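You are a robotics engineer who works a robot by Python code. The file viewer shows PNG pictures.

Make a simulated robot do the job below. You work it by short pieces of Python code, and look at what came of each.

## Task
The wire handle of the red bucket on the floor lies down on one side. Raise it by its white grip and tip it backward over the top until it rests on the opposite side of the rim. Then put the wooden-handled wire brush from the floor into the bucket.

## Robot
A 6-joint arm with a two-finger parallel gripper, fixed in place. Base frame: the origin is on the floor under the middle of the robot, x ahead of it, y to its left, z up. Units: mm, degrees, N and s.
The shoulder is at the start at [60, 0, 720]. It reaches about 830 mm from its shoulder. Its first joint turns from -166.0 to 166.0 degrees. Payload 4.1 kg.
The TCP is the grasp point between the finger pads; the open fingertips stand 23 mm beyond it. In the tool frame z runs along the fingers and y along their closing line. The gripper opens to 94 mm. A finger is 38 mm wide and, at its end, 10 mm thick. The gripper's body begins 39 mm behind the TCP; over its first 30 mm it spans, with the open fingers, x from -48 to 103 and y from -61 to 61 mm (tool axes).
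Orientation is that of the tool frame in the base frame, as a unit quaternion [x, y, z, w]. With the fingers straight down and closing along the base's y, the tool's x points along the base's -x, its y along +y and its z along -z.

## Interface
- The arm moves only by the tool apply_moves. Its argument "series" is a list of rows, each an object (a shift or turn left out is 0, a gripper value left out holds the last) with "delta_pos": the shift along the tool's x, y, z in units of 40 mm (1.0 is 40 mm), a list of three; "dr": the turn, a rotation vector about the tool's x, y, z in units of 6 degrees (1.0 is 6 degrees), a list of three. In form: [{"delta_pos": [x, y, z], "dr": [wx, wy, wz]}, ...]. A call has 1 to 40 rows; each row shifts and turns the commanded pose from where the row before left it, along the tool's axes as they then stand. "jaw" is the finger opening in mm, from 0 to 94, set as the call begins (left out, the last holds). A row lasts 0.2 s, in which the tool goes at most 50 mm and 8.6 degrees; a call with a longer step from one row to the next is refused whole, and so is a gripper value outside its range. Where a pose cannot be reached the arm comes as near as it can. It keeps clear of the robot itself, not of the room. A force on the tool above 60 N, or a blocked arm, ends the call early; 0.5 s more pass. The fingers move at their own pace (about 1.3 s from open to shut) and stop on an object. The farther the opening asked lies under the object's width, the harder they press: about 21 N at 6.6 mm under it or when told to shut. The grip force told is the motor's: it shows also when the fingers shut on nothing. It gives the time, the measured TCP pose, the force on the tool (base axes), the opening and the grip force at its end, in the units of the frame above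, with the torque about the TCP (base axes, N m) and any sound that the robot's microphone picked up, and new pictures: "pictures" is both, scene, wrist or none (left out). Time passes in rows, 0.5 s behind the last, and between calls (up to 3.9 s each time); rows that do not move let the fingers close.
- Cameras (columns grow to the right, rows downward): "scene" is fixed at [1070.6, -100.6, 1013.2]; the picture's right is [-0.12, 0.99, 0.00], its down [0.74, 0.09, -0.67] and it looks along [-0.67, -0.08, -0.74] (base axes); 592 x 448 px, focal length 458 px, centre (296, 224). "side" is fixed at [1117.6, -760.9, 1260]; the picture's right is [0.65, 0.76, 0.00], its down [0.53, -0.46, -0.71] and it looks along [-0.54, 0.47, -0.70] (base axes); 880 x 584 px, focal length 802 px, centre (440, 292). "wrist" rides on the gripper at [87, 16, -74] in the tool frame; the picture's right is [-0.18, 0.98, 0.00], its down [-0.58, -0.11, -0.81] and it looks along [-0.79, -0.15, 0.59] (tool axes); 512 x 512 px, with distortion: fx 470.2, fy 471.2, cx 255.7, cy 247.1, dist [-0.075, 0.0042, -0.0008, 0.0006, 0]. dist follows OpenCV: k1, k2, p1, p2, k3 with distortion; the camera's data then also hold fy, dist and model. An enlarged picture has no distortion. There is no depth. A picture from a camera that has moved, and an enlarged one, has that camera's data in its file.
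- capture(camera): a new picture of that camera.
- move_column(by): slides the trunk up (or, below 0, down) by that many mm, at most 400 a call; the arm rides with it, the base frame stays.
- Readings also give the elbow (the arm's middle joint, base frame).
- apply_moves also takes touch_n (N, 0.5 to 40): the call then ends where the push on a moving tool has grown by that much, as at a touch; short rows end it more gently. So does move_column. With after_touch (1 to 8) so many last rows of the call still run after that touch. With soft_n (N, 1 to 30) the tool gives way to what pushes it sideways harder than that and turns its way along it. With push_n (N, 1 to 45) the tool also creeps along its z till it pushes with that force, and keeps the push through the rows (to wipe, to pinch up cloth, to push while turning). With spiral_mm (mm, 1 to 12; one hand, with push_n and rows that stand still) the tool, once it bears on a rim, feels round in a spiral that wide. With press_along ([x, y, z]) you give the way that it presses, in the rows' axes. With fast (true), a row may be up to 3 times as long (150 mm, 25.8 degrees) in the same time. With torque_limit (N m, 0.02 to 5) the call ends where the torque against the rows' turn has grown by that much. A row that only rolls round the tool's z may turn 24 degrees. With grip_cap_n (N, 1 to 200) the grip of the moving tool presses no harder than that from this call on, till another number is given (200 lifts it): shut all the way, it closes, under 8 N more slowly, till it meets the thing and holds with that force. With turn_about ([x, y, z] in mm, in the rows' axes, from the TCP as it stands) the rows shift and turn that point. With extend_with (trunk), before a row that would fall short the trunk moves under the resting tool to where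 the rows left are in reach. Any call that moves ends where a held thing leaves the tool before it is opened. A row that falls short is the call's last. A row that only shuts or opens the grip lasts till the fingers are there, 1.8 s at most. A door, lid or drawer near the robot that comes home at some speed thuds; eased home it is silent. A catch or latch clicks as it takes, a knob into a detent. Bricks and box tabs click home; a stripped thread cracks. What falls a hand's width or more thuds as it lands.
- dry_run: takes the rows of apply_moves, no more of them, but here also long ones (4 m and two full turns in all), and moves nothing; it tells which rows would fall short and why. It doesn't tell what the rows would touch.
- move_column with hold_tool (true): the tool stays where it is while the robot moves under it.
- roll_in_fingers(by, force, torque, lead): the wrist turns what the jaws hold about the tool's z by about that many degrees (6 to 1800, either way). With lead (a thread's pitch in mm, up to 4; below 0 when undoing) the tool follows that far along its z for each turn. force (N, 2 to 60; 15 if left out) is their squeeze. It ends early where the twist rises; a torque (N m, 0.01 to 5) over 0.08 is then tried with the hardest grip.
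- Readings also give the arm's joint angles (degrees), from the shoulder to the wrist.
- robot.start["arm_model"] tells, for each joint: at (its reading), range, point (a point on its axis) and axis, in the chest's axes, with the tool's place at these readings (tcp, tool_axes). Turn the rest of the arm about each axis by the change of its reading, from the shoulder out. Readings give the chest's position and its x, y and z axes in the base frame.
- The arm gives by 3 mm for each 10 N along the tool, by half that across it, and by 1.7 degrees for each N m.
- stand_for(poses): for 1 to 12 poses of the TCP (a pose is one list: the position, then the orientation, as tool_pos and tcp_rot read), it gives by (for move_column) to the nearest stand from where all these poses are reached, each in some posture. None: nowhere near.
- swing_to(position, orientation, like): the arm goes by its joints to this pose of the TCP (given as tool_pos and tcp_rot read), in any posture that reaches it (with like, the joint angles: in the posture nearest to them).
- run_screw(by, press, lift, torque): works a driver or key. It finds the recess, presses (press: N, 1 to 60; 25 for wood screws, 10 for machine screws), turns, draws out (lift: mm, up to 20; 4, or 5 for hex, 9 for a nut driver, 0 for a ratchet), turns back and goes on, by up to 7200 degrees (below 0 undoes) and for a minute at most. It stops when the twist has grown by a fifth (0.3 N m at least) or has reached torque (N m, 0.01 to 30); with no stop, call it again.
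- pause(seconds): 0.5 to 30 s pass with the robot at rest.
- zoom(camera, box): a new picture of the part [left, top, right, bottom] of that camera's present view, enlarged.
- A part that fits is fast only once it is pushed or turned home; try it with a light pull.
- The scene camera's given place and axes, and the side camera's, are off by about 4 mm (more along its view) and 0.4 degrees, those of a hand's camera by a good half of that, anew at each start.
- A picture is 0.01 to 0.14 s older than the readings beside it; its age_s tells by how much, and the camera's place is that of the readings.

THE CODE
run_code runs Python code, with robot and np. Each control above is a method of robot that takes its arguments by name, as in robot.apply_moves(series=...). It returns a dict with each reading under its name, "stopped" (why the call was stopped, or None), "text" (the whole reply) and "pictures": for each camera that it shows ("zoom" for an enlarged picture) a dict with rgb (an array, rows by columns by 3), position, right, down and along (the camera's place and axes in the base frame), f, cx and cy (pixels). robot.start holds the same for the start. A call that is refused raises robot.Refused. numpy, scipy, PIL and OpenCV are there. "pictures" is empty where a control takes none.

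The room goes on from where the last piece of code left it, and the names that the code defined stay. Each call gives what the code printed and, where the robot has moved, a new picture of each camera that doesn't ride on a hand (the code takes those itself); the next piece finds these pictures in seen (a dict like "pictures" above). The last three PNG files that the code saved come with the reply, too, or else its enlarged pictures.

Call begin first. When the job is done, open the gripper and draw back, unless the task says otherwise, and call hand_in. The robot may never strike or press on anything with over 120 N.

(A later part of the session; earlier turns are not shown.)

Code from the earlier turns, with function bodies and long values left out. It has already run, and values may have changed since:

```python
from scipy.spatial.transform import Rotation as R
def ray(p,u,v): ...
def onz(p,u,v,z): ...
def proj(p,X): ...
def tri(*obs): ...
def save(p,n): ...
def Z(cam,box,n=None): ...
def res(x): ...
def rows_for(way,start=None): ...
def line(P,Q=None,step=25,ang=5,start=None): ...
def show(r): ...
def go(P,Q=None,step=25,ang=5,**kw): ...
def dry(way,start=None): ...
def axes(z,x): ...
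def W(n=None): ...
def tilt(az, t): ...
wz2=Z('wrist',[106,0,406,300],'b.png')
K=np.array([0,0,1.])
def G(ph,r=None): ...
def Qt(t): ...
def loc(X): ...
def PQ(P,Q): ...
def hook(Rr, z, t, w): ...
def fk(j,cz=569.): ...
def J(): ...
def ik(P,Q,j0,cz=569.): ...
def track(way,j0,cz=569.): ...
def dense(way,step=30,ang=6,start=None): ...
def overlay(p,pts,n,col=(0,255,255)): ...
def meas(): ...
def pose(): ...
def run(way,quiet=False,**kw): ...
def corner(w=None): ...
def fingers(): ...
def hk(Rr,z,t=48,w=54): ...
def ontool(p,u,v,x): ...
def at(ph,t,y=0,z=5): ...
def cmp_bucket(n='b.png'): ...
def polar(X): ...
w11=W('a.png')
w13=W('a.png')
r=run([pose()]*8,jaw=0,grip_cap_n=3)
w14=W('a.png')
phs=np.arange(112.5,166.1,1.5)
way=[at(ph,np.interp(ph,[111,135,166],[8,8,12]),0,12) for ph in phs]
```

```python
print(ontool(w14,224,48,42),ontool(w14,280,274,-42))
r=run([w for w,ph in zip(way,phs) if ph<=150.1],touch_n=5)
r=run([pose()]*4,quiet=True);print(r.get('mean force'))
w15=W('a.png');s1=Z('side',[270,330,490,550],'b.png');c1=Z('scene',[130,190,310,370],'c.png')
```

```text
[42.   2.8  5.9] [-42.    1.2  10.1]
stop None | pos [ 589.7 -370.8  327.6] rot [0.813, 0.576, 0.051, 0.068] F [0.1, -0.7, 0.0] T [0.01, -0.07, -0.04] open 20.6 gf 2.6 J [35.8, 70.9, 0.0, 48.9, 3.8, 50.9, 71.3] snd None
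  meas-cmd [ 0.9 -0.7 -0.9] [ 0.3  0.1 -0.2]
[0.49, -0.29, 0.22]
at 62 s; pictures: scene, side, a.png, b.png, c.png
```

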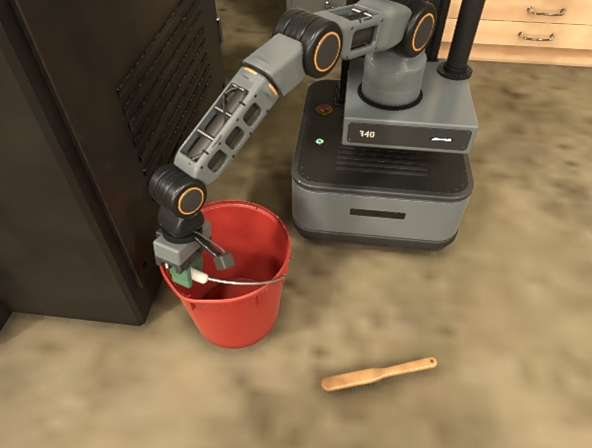

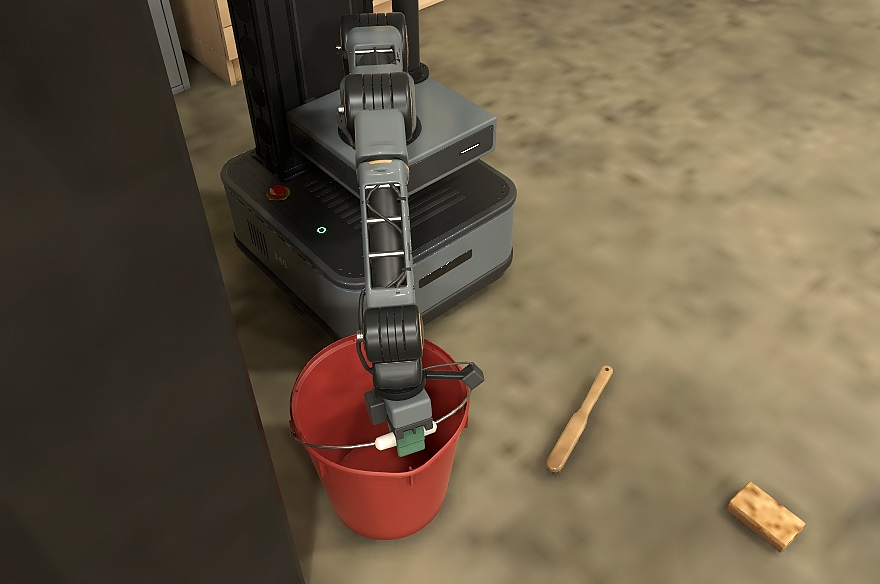

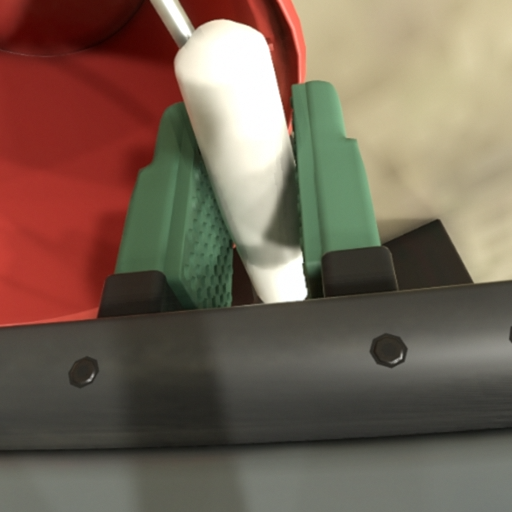

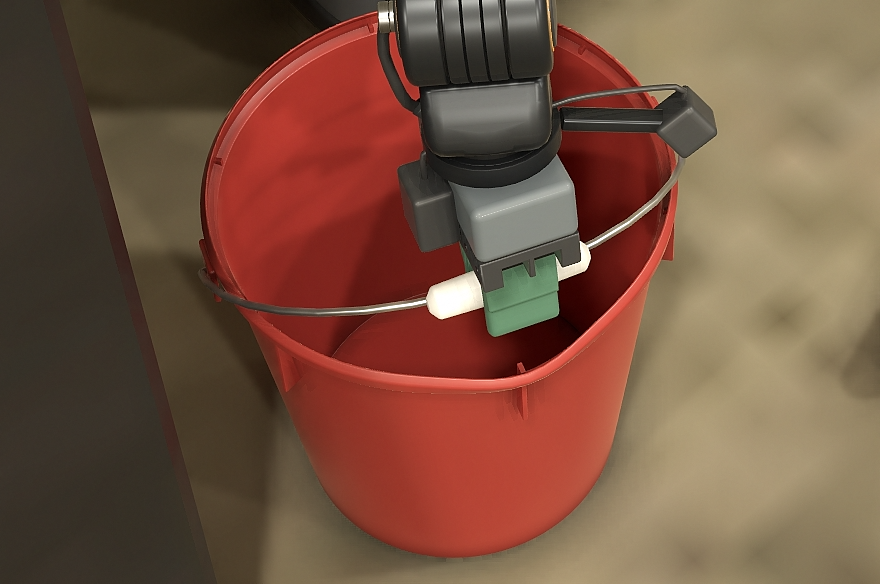

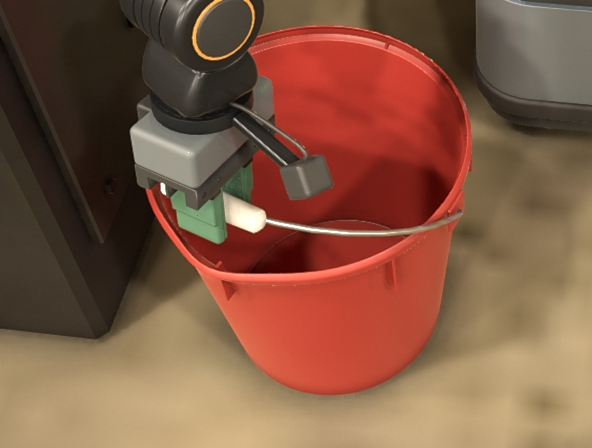

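```python
way2=[at(ph,np.interp(ph,[111,135,166],[8,8,12]),0,12) for ph in np.arange(151,164.6,1.0)]
r=run(way2,touch_n=2.5)
r=run([pose()]*4,quiet=True);print(r.get('mean force'));print([loc(f) for f in fingers()])
w16=W('a.png');s1=Z('side',[340,410,460,510],'b.png');c1=Z('scene',[140,240,240,320],'c.png')
```

```text
stop None | pos [ 601.5 -375.4  296.8] rot [0.812, 0.575, 0.064, 0.081] F [1.0, -0.2, 0.4] T [0.0, -0.01, 0.02] open 20.6 gf 2.6 J [35.7, 77.9, 0.0, 41.0, 4.9, 50.0, 70.8] snd None
  meas-cmd [ 0.1 -0.9  0.8] [ 0.6 -0.3 -0.2]
[1.56, -0.33, 0.15]
[array([131.2, -21.2, 271.8]), array([151.4, -21.3, 276. ]), array([131.2,  -2.2, 272. ]), array([151.4,  -2.3, 276.2]), array([131.2,  16.8, 272.2]), array([151.4,  16.7, 276.4])]
at 66 s; pictures: scene, side, a.png, b.png, c.png
```

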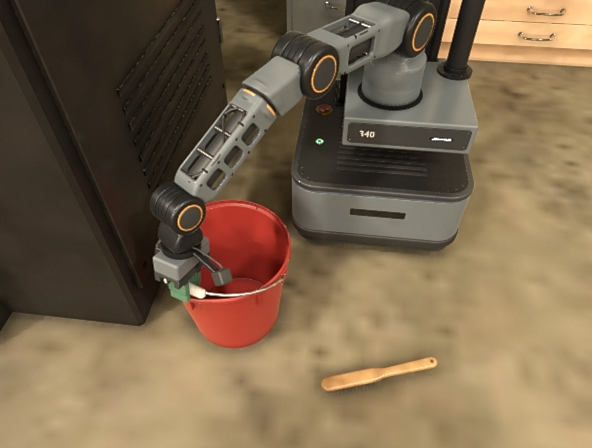

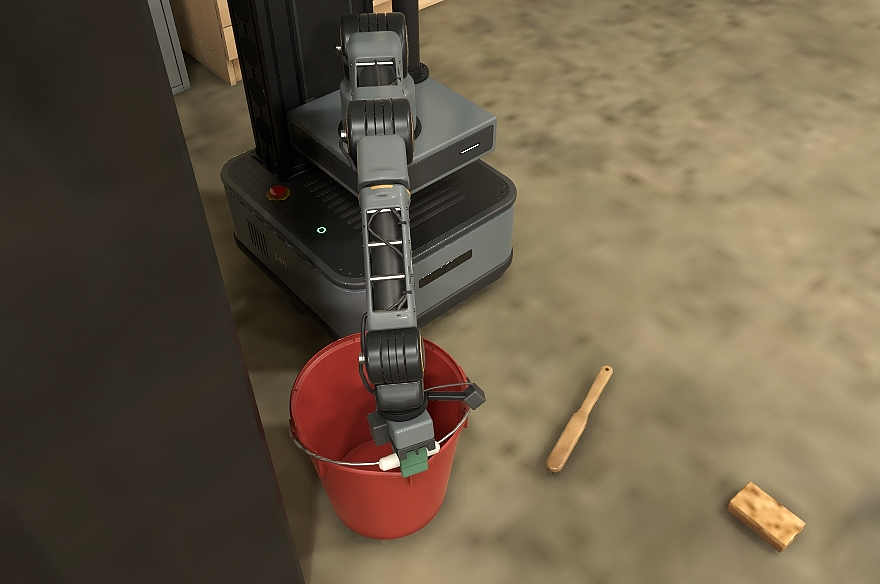

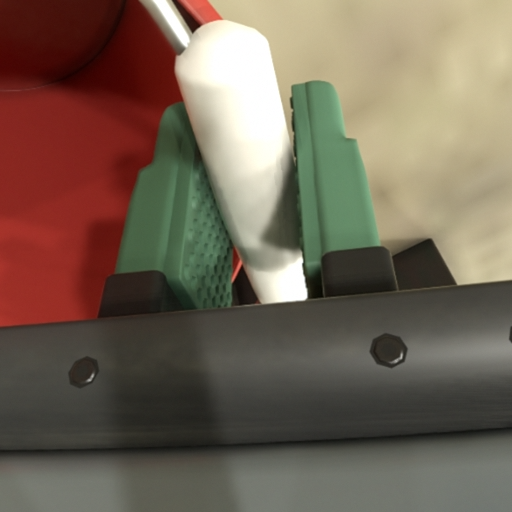

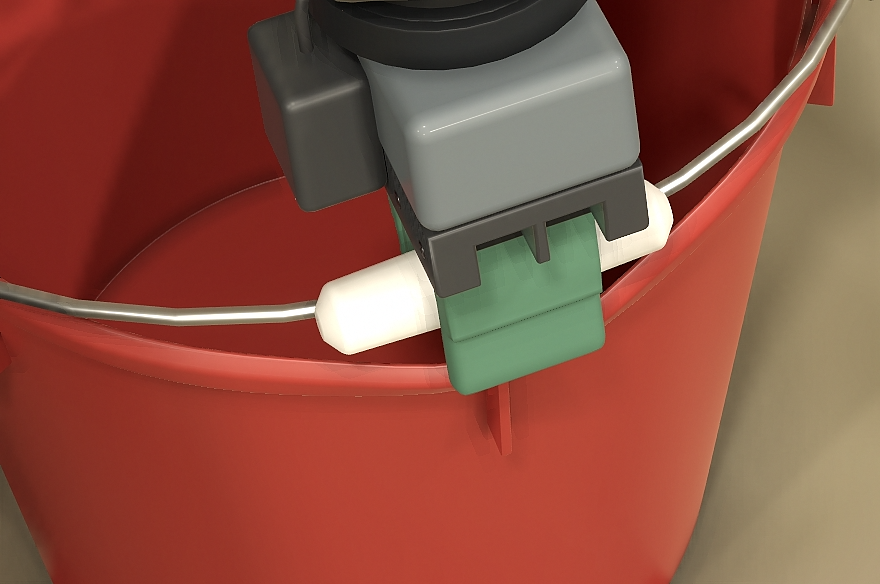

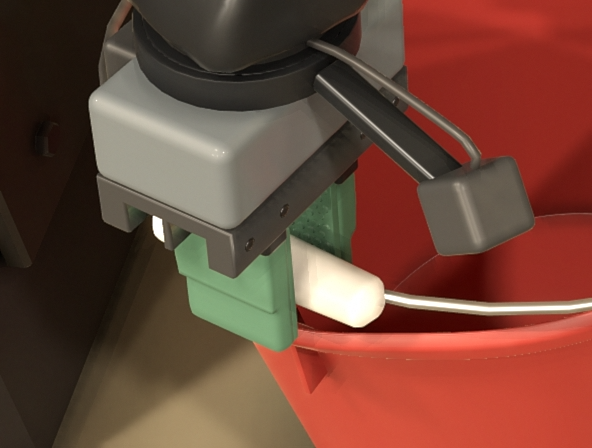

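```python
way3=[at(ph,12,0,12) for ph in (164.7,165.4,166.1)]
r=run(way3,touch_n=2.5);print([loc(f) for f in fingers()][2:4])
r=run([pose()]*5,jaw=24.5);print(r['text'])
w17=W('a.png');s1=Z('side',[340,410,460,510],'b.png');c1=Z('scene',[140,240,240,320],'c.png')
```

```text
stop None | pos [ 603.3 -374.8  289.9] rot [0.81, 0.577, 0.061, 0.084] F [2.1, -0.2, -0.8] T [0.0, -0.04, 0.01] open 20.6 gf 2.3 J [35.6, 78.8, 0.0, 40.3, 4.4, 49.6, 71.1] snd None
  meas-cmd [ 0.7  0.1 -1. ] [0.1 0.  0. ]
[array([132.8,  -1.1, 265.3]), array([153. ,  -1.1, 269.5])]
stop None | pos [ 603.3 -374.7  290.2] rot [0.81, 0.577, 0.061, 0.084] F [-0.1, 0.8, 0.0] T [0.0, 0.0, -0.01] open 24.9 gf 0.0 J [35.6, 78.8, 0.0, 40.3, 4.4, 49.6, 71.1] snd None
  meas-cmd [ 0.7  0.2 -0.7] [0.1 0.  0. ]
clock: 69.3
tool_pos: [603.3, -374.7, 290.2]
tcp_rot: [0.81, 0.577, 0.061, 0.084]
wrist_force: [-0.1, 0.8, 0.0]
mean force: [0.09, 0.01, -0.23]
torque: [0.0, 0.0, -0.01]
opening: 24.9
finger_force: 0.0
joint angles: [35.6, 78.8, 0.0, 40.3, 4.4, 49.6, 71.1]
elbow: [315.2, -182.8, 597.1]
joints allow a turn about the tool's z of: [100.0, -240.0]
trunk travel left (down, up): [0.0, 590.0]
chest position: [-0.6, -0.5, 569.0]
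chest axes: [[1.0, 0.0, 0.0], [0.0, 1.0, 0.0], [0.0, 0.0, 1.0]]
at 69 s; pictures: scene, side, a.png, b.png, c.png
```

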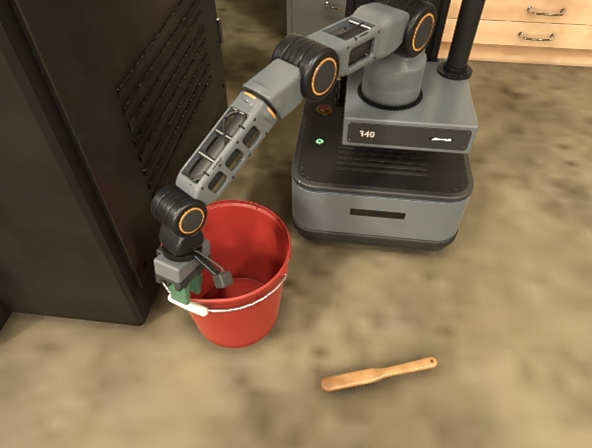

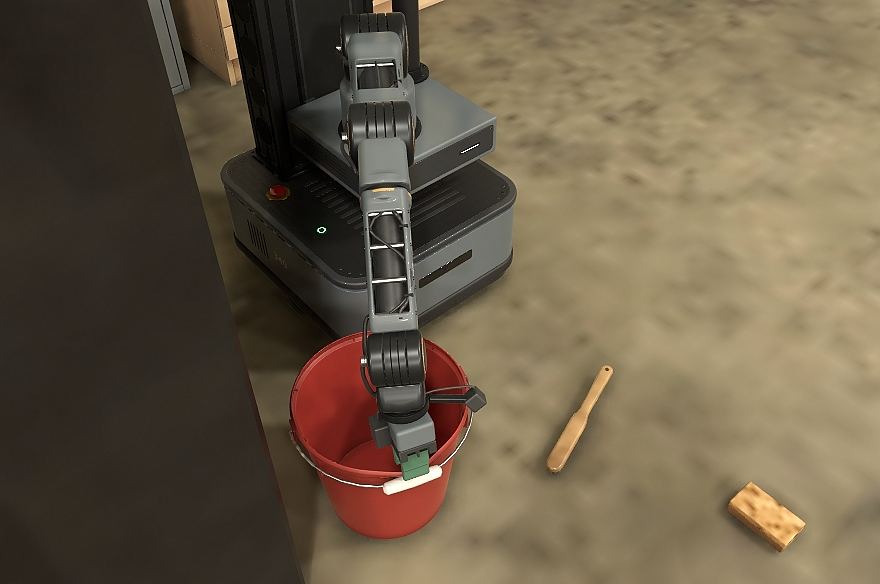

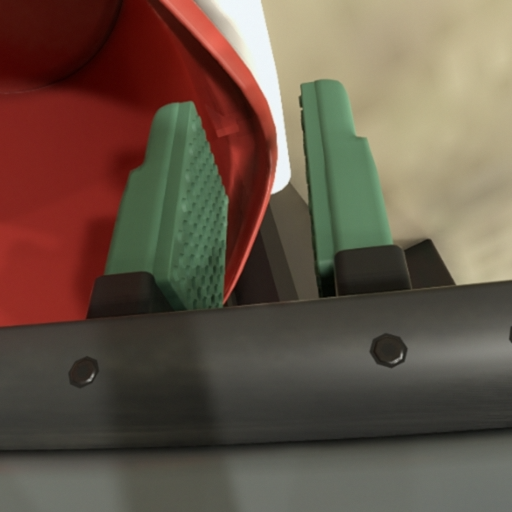

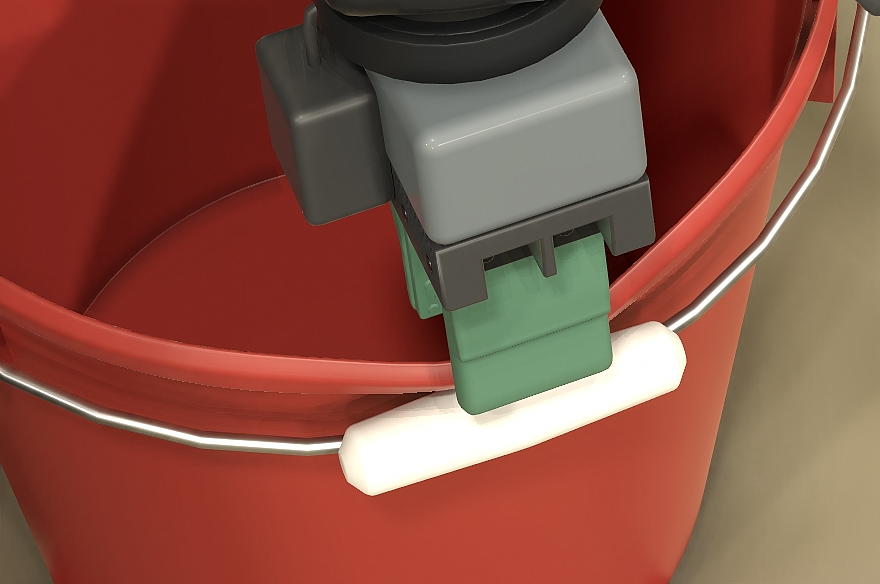

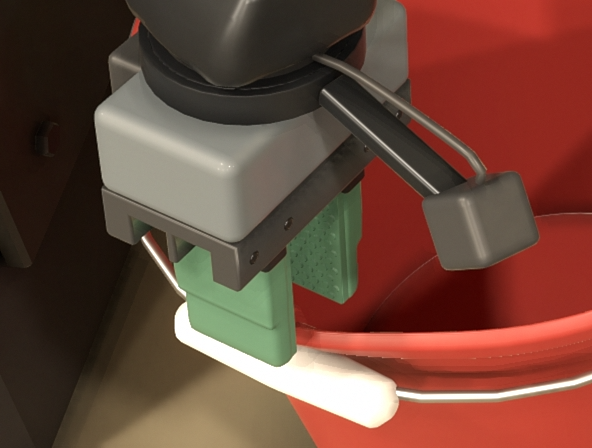

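```python
P,Q=pose()
r=run(dense([(P-Q.apply([0,0,50]),Q),(np.array([540,-250,400.]),Qt(12)),(np.array([500,-80,380.]),Qt(10))],20,4))
s2=Z('side',[270,310,490,550],'a.png');c2=Z('scene',[140,180,320,360])
bs=Z('side',[510,350,650,490],'b.png');bc=Z('scene',[305,320,455,430],'c.png')
```

```text
stop None | pos [500.  -80.9 380.3] rot [0.812, 0.577, 0.051, 0.069] F [-0.4, -0.2, -0.7] T [0.0, -0.01, -0.03] open 27.7 gf 0.1 J [9.7, 32.7, 0.0, 113.1, -3.8, 24.5, 102.9] snd None
  meas-cmd [ 0.  -0.9  0.3] [ 0.2  0.1 -0.1]
at 74 s; pictures: scene, side, a.png, b.png, c.png
```

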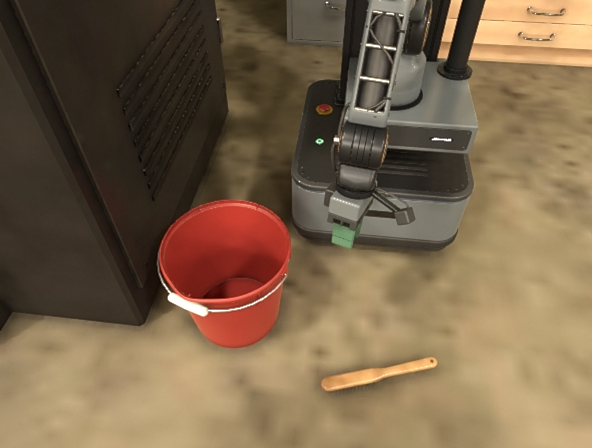

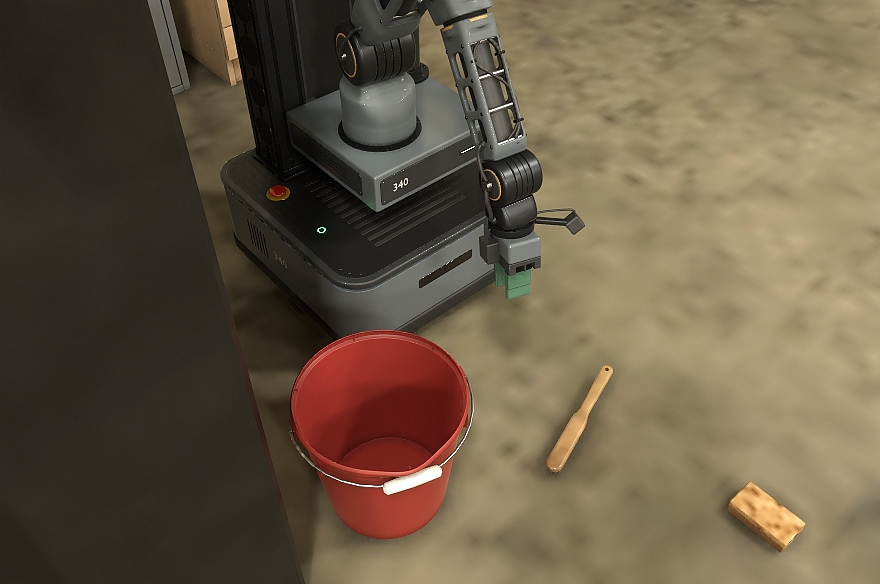

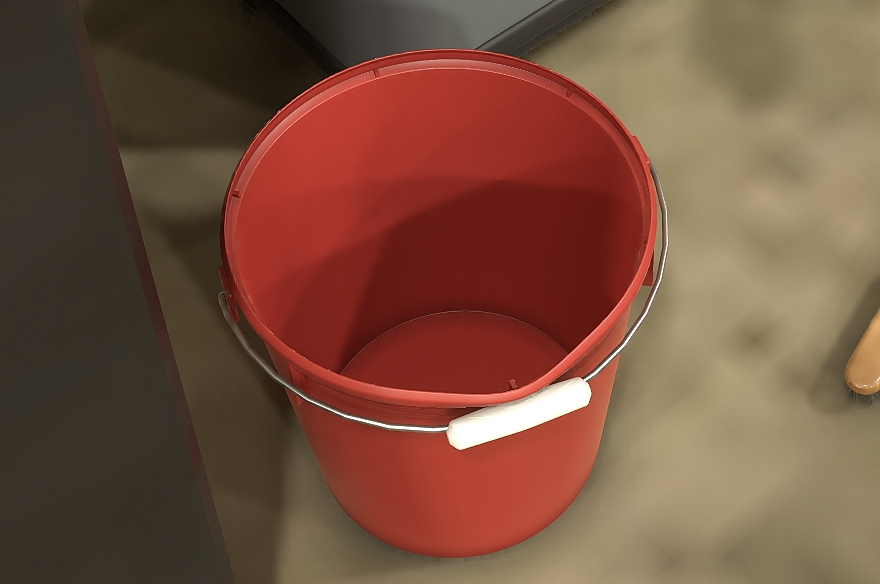

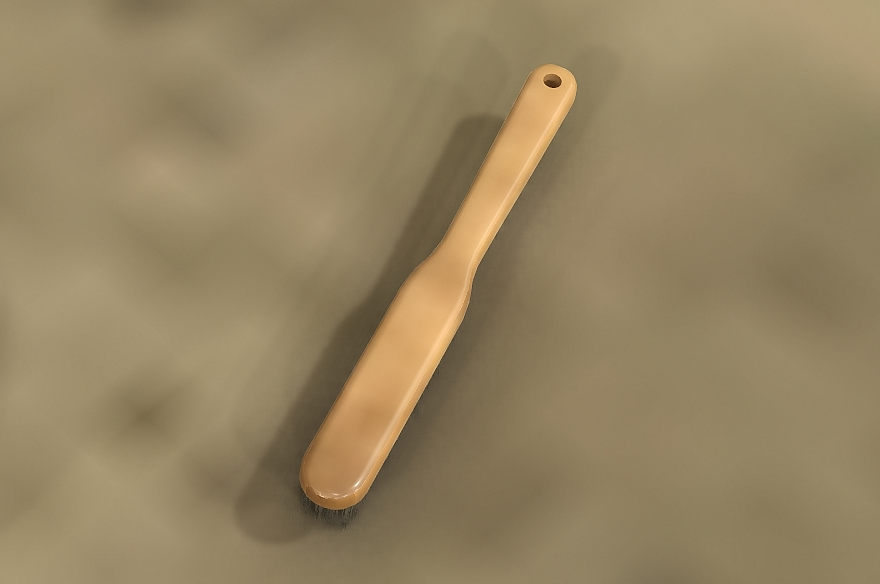

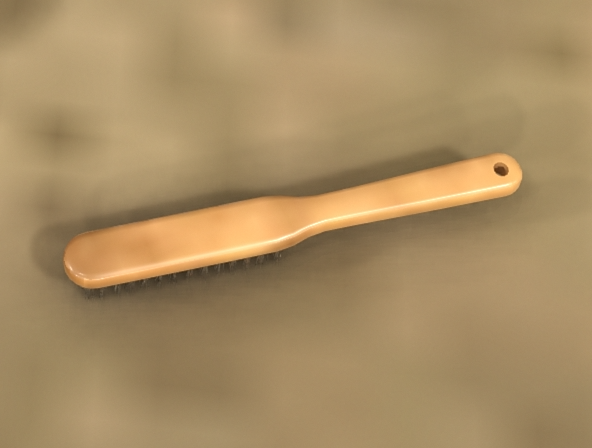

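```python
gl=tri((s2,451,435),(c2,141,287));gr=tri((s2,588,391),(c2,235,321));print(gl,gr,polar((gl[0]+gr[0])/2))
hole=tri((bs,552,80),(bc,501,168));tip=tri((bs,327,497),(bc,69,262));neck=tri((bs,453,255),(bc,310,209));print(hole,tip,neck)
print('bottom',[loc(onz(wz2,u,v,6)) for u,v in [(197,400),(340,265),(485,400)]])
D=tip[0]-hole[0];D[2]=0;D/=np.linalg.norm(D);N=np.cross(K,D);print(D,N,np.linalg.norm(tip[0]-hole[0]))
def Qg(al,roll):
    q=axes(D*np.sin(np.radians(al))-K*np.cos(np.radians(al)),D)
    return R.from_rotvec(D*np.radians(roll))*q
print(Qg(0,10).apply([0,0,1]))
for s in (50,70):
  for al,roll in ((0,0),(20,0),(30,0),(20,5),(30,5),(30,10),(35,10),(35,15)):
    Pg=hole[0]+s*D;Pg[2]=36;q=Qg(al,roll)
    wr=Pg-177*q.apply([0,0,1])
    print(s,al,roll,round(np.linalg.norm(wr-[60,0,569])),dry([(np.array([520,50,300.]),tilt(20,10)),(Pg+[-20,0,120],q),(Pg,q)])[:150])
```

```text
(array([ 598.5, -414.9,  247. ]), [2.5, 2.5]) (array([ 624.1, -332.6,  246.6]), [1.4, 1.4]) (np.float64(179.0764878679895), np.float64(145.40768284526126), np.float64(2.424932175789009))
(array([572. , 145.3,  49.2]), [3.2, 3.2]) (array([653.9, -93.7,  38.6]), [1.6, 1.6]) (array([607.1,  38.3,  43.2]), [3.1, 3.1])
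bottom [array([  -6.6, -102.4,    6. ]), array([-103.6,   -4. ,    6. ]), array([-14.2,  98.5,   6. ])]
[ 0.3 -0.9  0. ] [ 0.9  0.3 -0. ] 252.8324052541145
[ 0.2  0.1 -1. ]
50 0 0 644 every row is in reach
50 20 0 646 every row is in reach
50 30 0 653 every row is in reach
50 20 5 634 every row is in reach
50 30 5 643 every row is in reach
50 30 10 633 every row is in reach
50 35 10 640 every row is in reach
50 35 15 632 every row is in reach
70 0 0 647 every row is in reach
70 20 0 647 every row is in reach
70 30 0 653 every row is in reach
70 20 5 635 every row is in reach
70 30 5 643 every row is in reach
70 30 10 633 every row is in reach
70 35 10 639 every row is in reach
70 35 15 631 every row is in reach
at 74 s; pictures: scene, side
```

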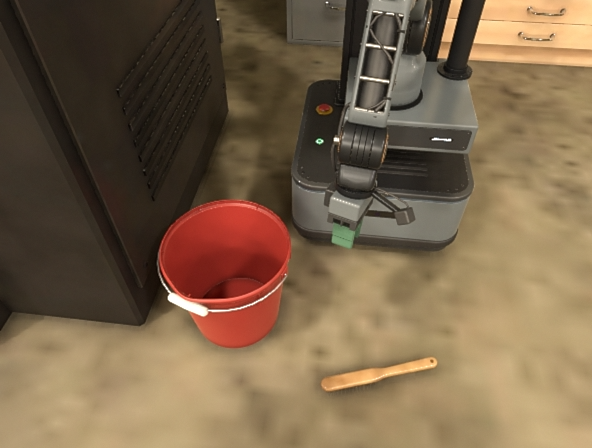

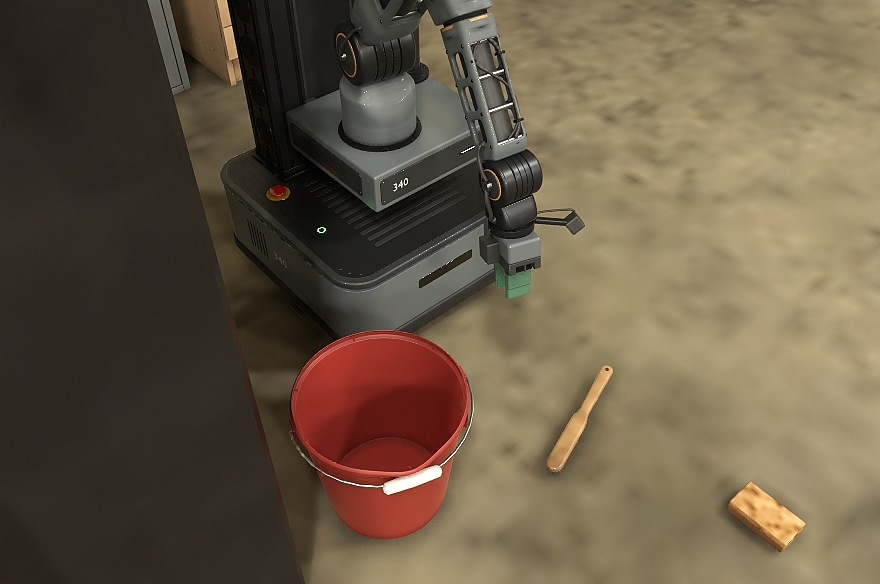

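```python
q=Qg(25,4);Pg=hole[0]+60*D;Pg[2]=36
wv=[(np.array([520,0,330.]),tilt(0,8)),(Pg+110*D+[-10,0,190],q)]
d=dense(wv,20,6);print(len(d));_=track(wv,J());print(dry(wv))
r=run(d,jaw=60,grip_cap_n=200)
b1=W('a.png');bz1=Z('wrist',[106,0,406,300],'b.png')
```

```text
38
[520.   0. 330.] [  0.   41.7 108.    0.   22.3  -0. ] 0.0
[617.1 -15.6 226. ] [ -5.6  69.7  76.  -46.3  33.3 -63.3] 0.0
every row is in reach
stop None | pos [617.7 -16.  226.7] rot [0.79, -0.574, 0.193, 0.096] F [-0.6, -0.4, 0.4] T [0.03, 0.0, 0.0] open 59.3 gf 0.0 J [-5.4, 69.8, 0.0, 75.8, -45.4, 33.1, -64.2] snd None
  meas-cmd [ 0.6 -0.4  0.7] [ 0.4  0.1 -0. ]
at 82 s; pictures: scene, side, a.png, b.png
```

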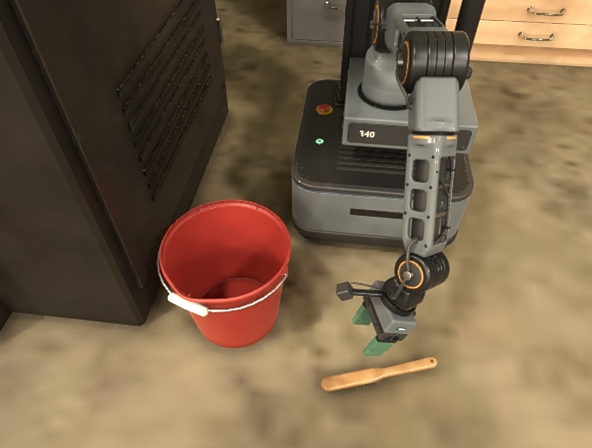

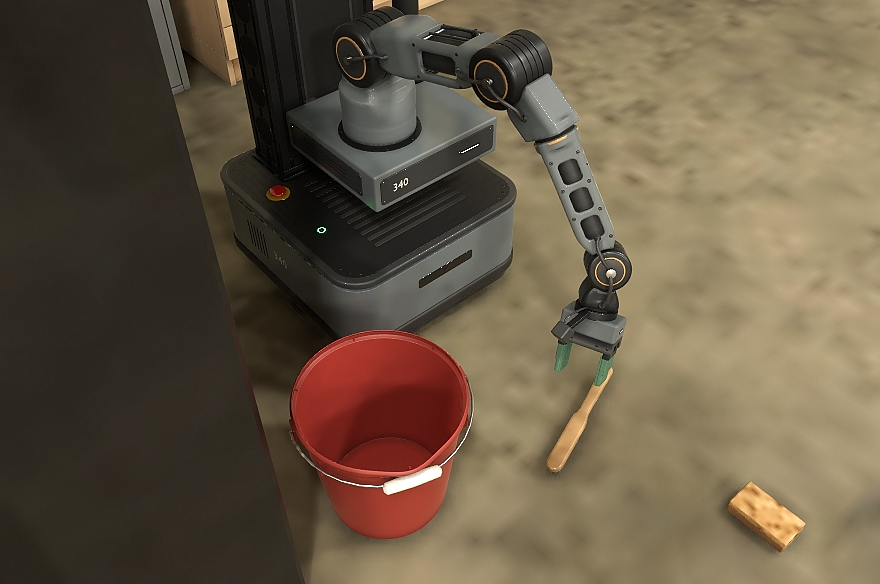

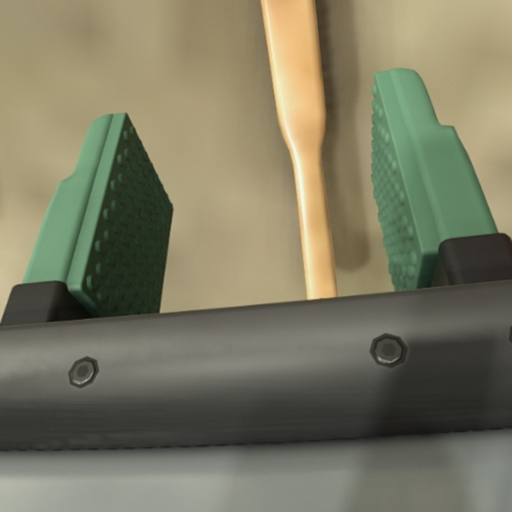

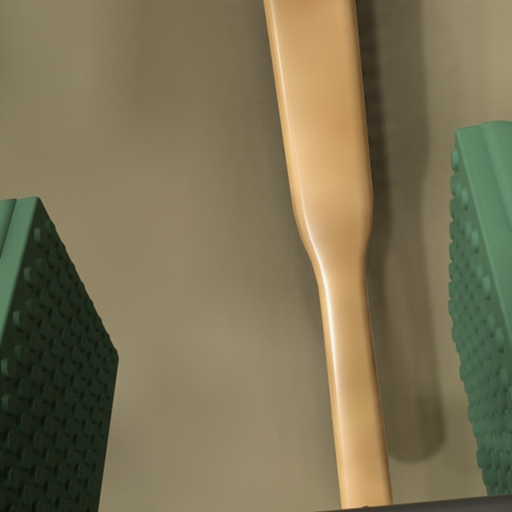

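```python
r=go(Pg+10*D+[0,0,170],q,20,5)
b2=W();bz2=Z('wrist',[106,0,406,300],'a.png')
r=go(Pg+20*D+[0,0,75],q,15,5)
b3=W('c.png');bz3=Z('wrist',[106,0,406,300],'b.png')
```

```text
stop None | pos [595.2  78.4 207.6] rot [0.789, -0.575, 0.193, 0.097] F [-0.1, -0.9, 0.1] T [-0.04, 0.02, 0.01] open 59.3 gf 0.0 J [-16.2, 72.1, 0.0, 75.1, -44.4, 36.2, -54.4] snd None
  meas-cmd [ 0.5 -0.6  1.6] [ 0.3  0.2 -0.2]
stop None | pos [599.1  69.7 111. ] rot [0.79, -0.575, 0.192, 0.095] F [0.3, -0.5, 0.4] T [0.0, -0.02, 0.0] open 59.3 gf 0.1 J [-15.0, 89.3, 0.0, 58.5, -45.2, 35.2, -54.6] snd None
  meas-cmd [1.2 0.1 0. ] [ 0.6  0.1 -0.1]
at 86 s; pictures: scene, side, a.png, c.png, b.png
```

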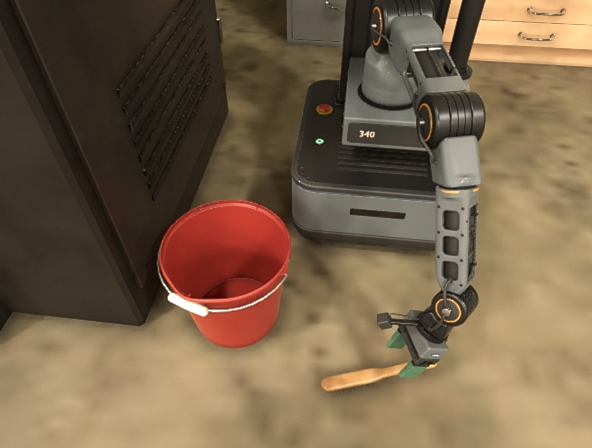

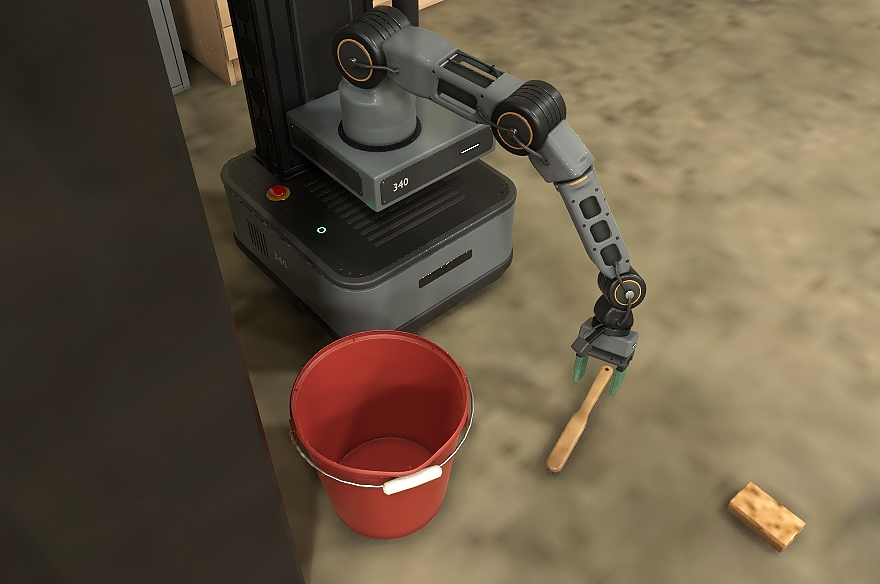

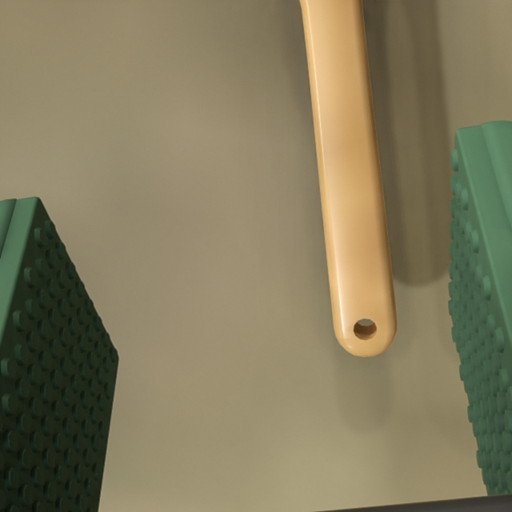

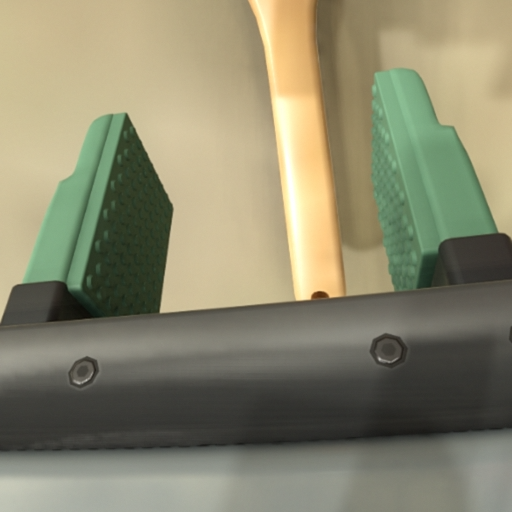

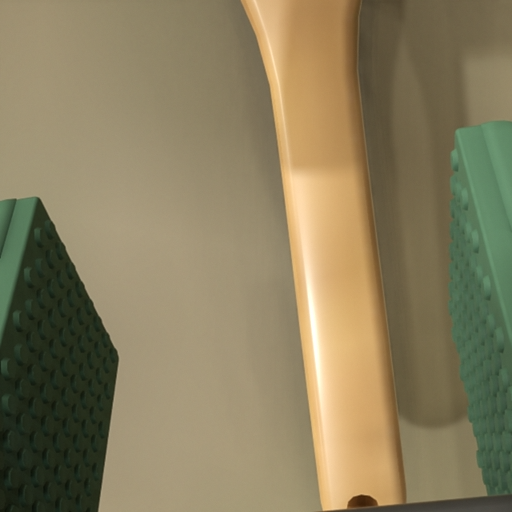

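```python
print(tri((bz2,365,327),(bz3,363,505)),tri((bz2,365,319),(bz3,362,495),(bz1,366,506)),tri((bz2,365,327),(bz3,363,505),(bs,552,80),(bc,501,168)))
print('neck',tri((bz1,342,275),(bz3,315,80)))
for z in (38,44):
  for p,L in ((bz2,[(333,310),(396,310),(313,110),(374,110)]),(bz3,[(319,480),(405,480),(284,180),(371,180),(272,90),(359,90)]),(bz1,[(265,5),(356,5),(293,200),(373,200)])):
    X=np.array([onz(p,u,v,z) for u,v in L]);print(z,[(((X[i]+X[i+1])/2).round(1).tolist(),round(abs((X[i]-X[i+1])@N),1)) for i in range(0,len(L),2)])
```

```text
(array([569.9, 136.7,  44.3]), [0.4, 0.4]) (array([570.6, 134.2,  43. ]), [0.3, 0.3, 0.2]) (array([569.6, 143.3,  42.3]), [5.2, 4.3, 7.3, 3.9])
neck (array([603.3,  40.8,  16.9]), [0.3, 0.3])
38 [([571.6, 132.9, 38.0], np.float64(22.7)), ([593.7, 67.0, 38.0], np.float64(19.5))]
38 [([570.9, 133.2, 38.0], np.float64(22.8)), ([595.8, 57.7, 38.0], np.float64(18.9)), ([601.9, 40.1, 38.0], np.float64(17.9))]
38 [([633.4, -55.0, 38.0], np.float64(29.6)), ([613.0, 5.8, 38.0], np.float64(29.1))]
44 [([572.0, 130.6, 44.0], np.float64(22.2)), ([593.6, 66.1, 44.0], np.float64(19.0))]
44 [([571.6, 129.2, 44.0], np.float64(22.0)), ([595.7, 56.2, 44.0], np.float64(18.2)), ([601.6, 39.3, 44.0], np.float64(17.3))]
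44 [([632.9, -55.3, 44.0], np.float64(29.0)), ([613.0, 4.3, 44.0], np.float64(28.5))]
at 86 s; pictures: none, as the robot has not moved
```

```python
D=np.array([0.314,-0.949,0]);D/=np.linalg.norm(D);N=np.cross(K,D)
Pg=np.array([589.6,76,39.]);q=Qg(28,3)
wv=[(Pg+[-1,0,45],q),(Pg,q)];print(dry(wv));_=track(wv,J())
r=run(dense(wv[:1],10,3),jaw=50)
r=run(dense(wv[1:],5,3),touch_n=4)
b4=W('a.png');Z('side',[530,330,670,470],'b.png');Z('scene',[320,300,470,410],'c.png');
```

```text
every row is in reach
[588.6  76.   84. ] [-17.1  95.   52.7 -47.9  39.1 -50.7] 0.0
[589.6  76.   39. ] [-17.1 107.2  35.8 -44.   42.4 -55.9] 0.0
stop None | pos [590.3  74.8  85. ] rot [0.782, -0.576, 0.207, 0.117] F [0.1, -0.7, 0.0] T [-0.01, -0.04, 0.0] open 50.8 gf 0.1 J [-16.8, 95.2, 0.0, 52.4, -47.2, 38.9, -51.2] snd None
  meas-cmd [ 1.7 -1.2  1. ] [ 0.7  0.  -0.2]
stop None | pos [591.1  75.9  40.7] rot [0.782, -0.576, 0.207, 0.117] F [-0.1, 0.8, -0.5] T [-0.01, 0.03, -0.02] open 50.8 gf 0.0 J [-16.9, 107.1, 0.0, 35.8, -43.2, 42.2, -56.4] snd None
  meas-cmd [ 1.5 -0.1  1.7] [ 0.7  0.  -0.2]
at 89 s; pictures: scene, side, a.png, b.png, c.png
```

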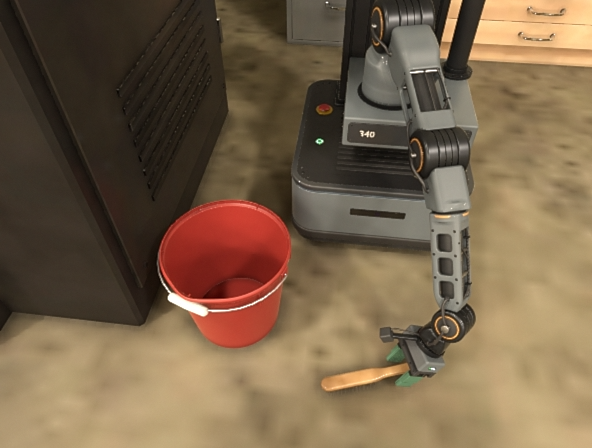

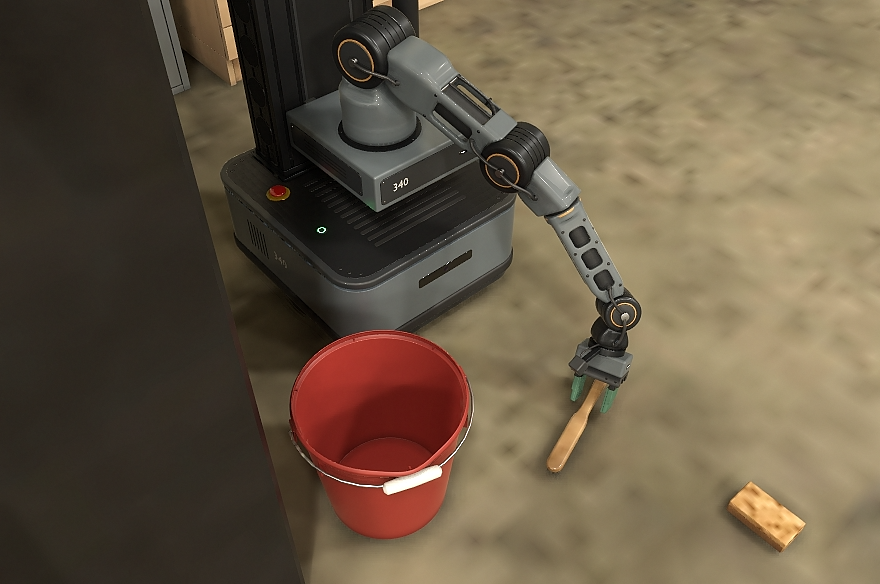

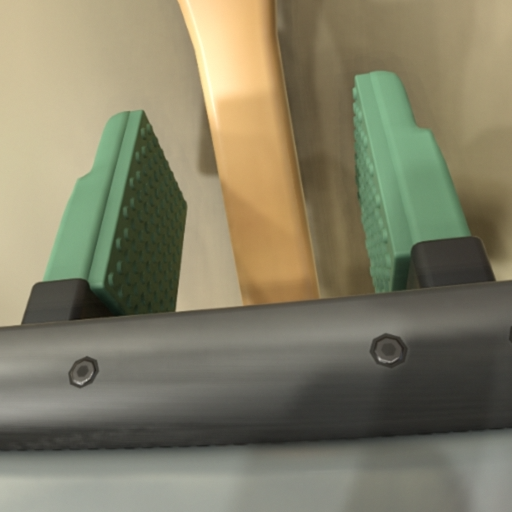

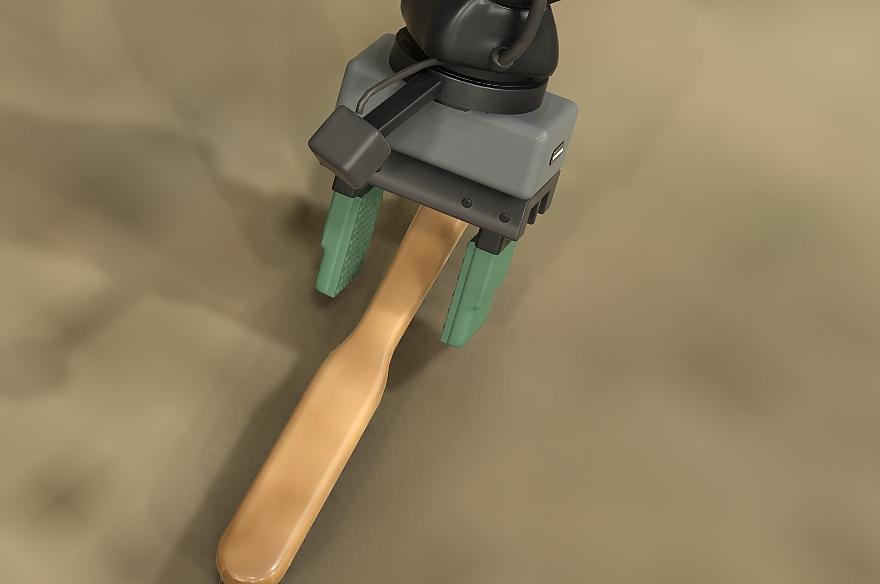

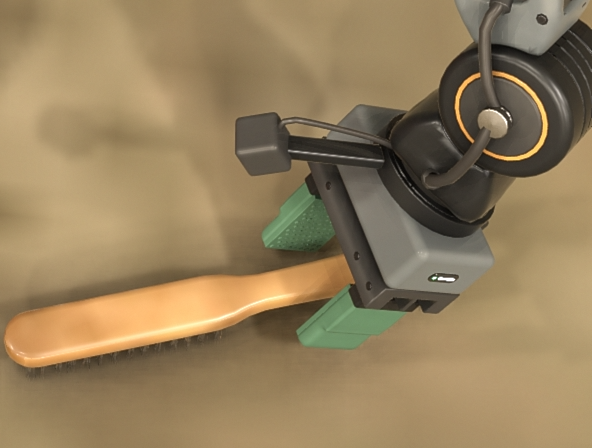

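```python
r=go(Pg-[0,0,2],q,2,3,touch_n=4,quiet=True)
r=run([pose()]*4,jaw=28,quiet=True)
r=run([pose()]*7,jaw=0)
gP,gQ=meas()
r=go(Pg+[-6,0,45],q,6,3)
r=run([pose()]*4,quiet=True);print(r.get('mean force'),r['torque'])
b5=W('a.png');Z('side',[530,330,670,470],'b.png');Z('scene',[310,290,470,410],'c.png');
```

```text
stop None | pos [590.6  76.2  37.9] rot [0.78, -0.577, 0.21, 0.121] F [0.5, 0.2, -0.2] T [0.0, -0.01, -0.03] open 20.6 gf 21.0 J [-17.1, 108.3, 0.0, 34.0, -43.3, 43.0, -56.5] snd None
  meas-cmd [1.  0.2 0.9] [ 0.1 -0.  -0.5]
stop None | pos [584.8  76.6  85.3] rot [0.781, -0.575, 0.209, 0.12] F [-0.1, -0.4, -1.5] T [0.09, 0.01, 0.02] open 20.6 gf 21.1 J [-17.2, 94.5, 0.0, 54.0, -48.2, 38.6, -49.6] snd None
  meas-cmd [1.2 0.6 1.3] [ 0.2  0.  -0.3]
[-0.04, -0.08, -1.11] [0.11, 0.05, 0.0]
at 96 s; pictures: scene, side, a.png, b.png, c.png
```

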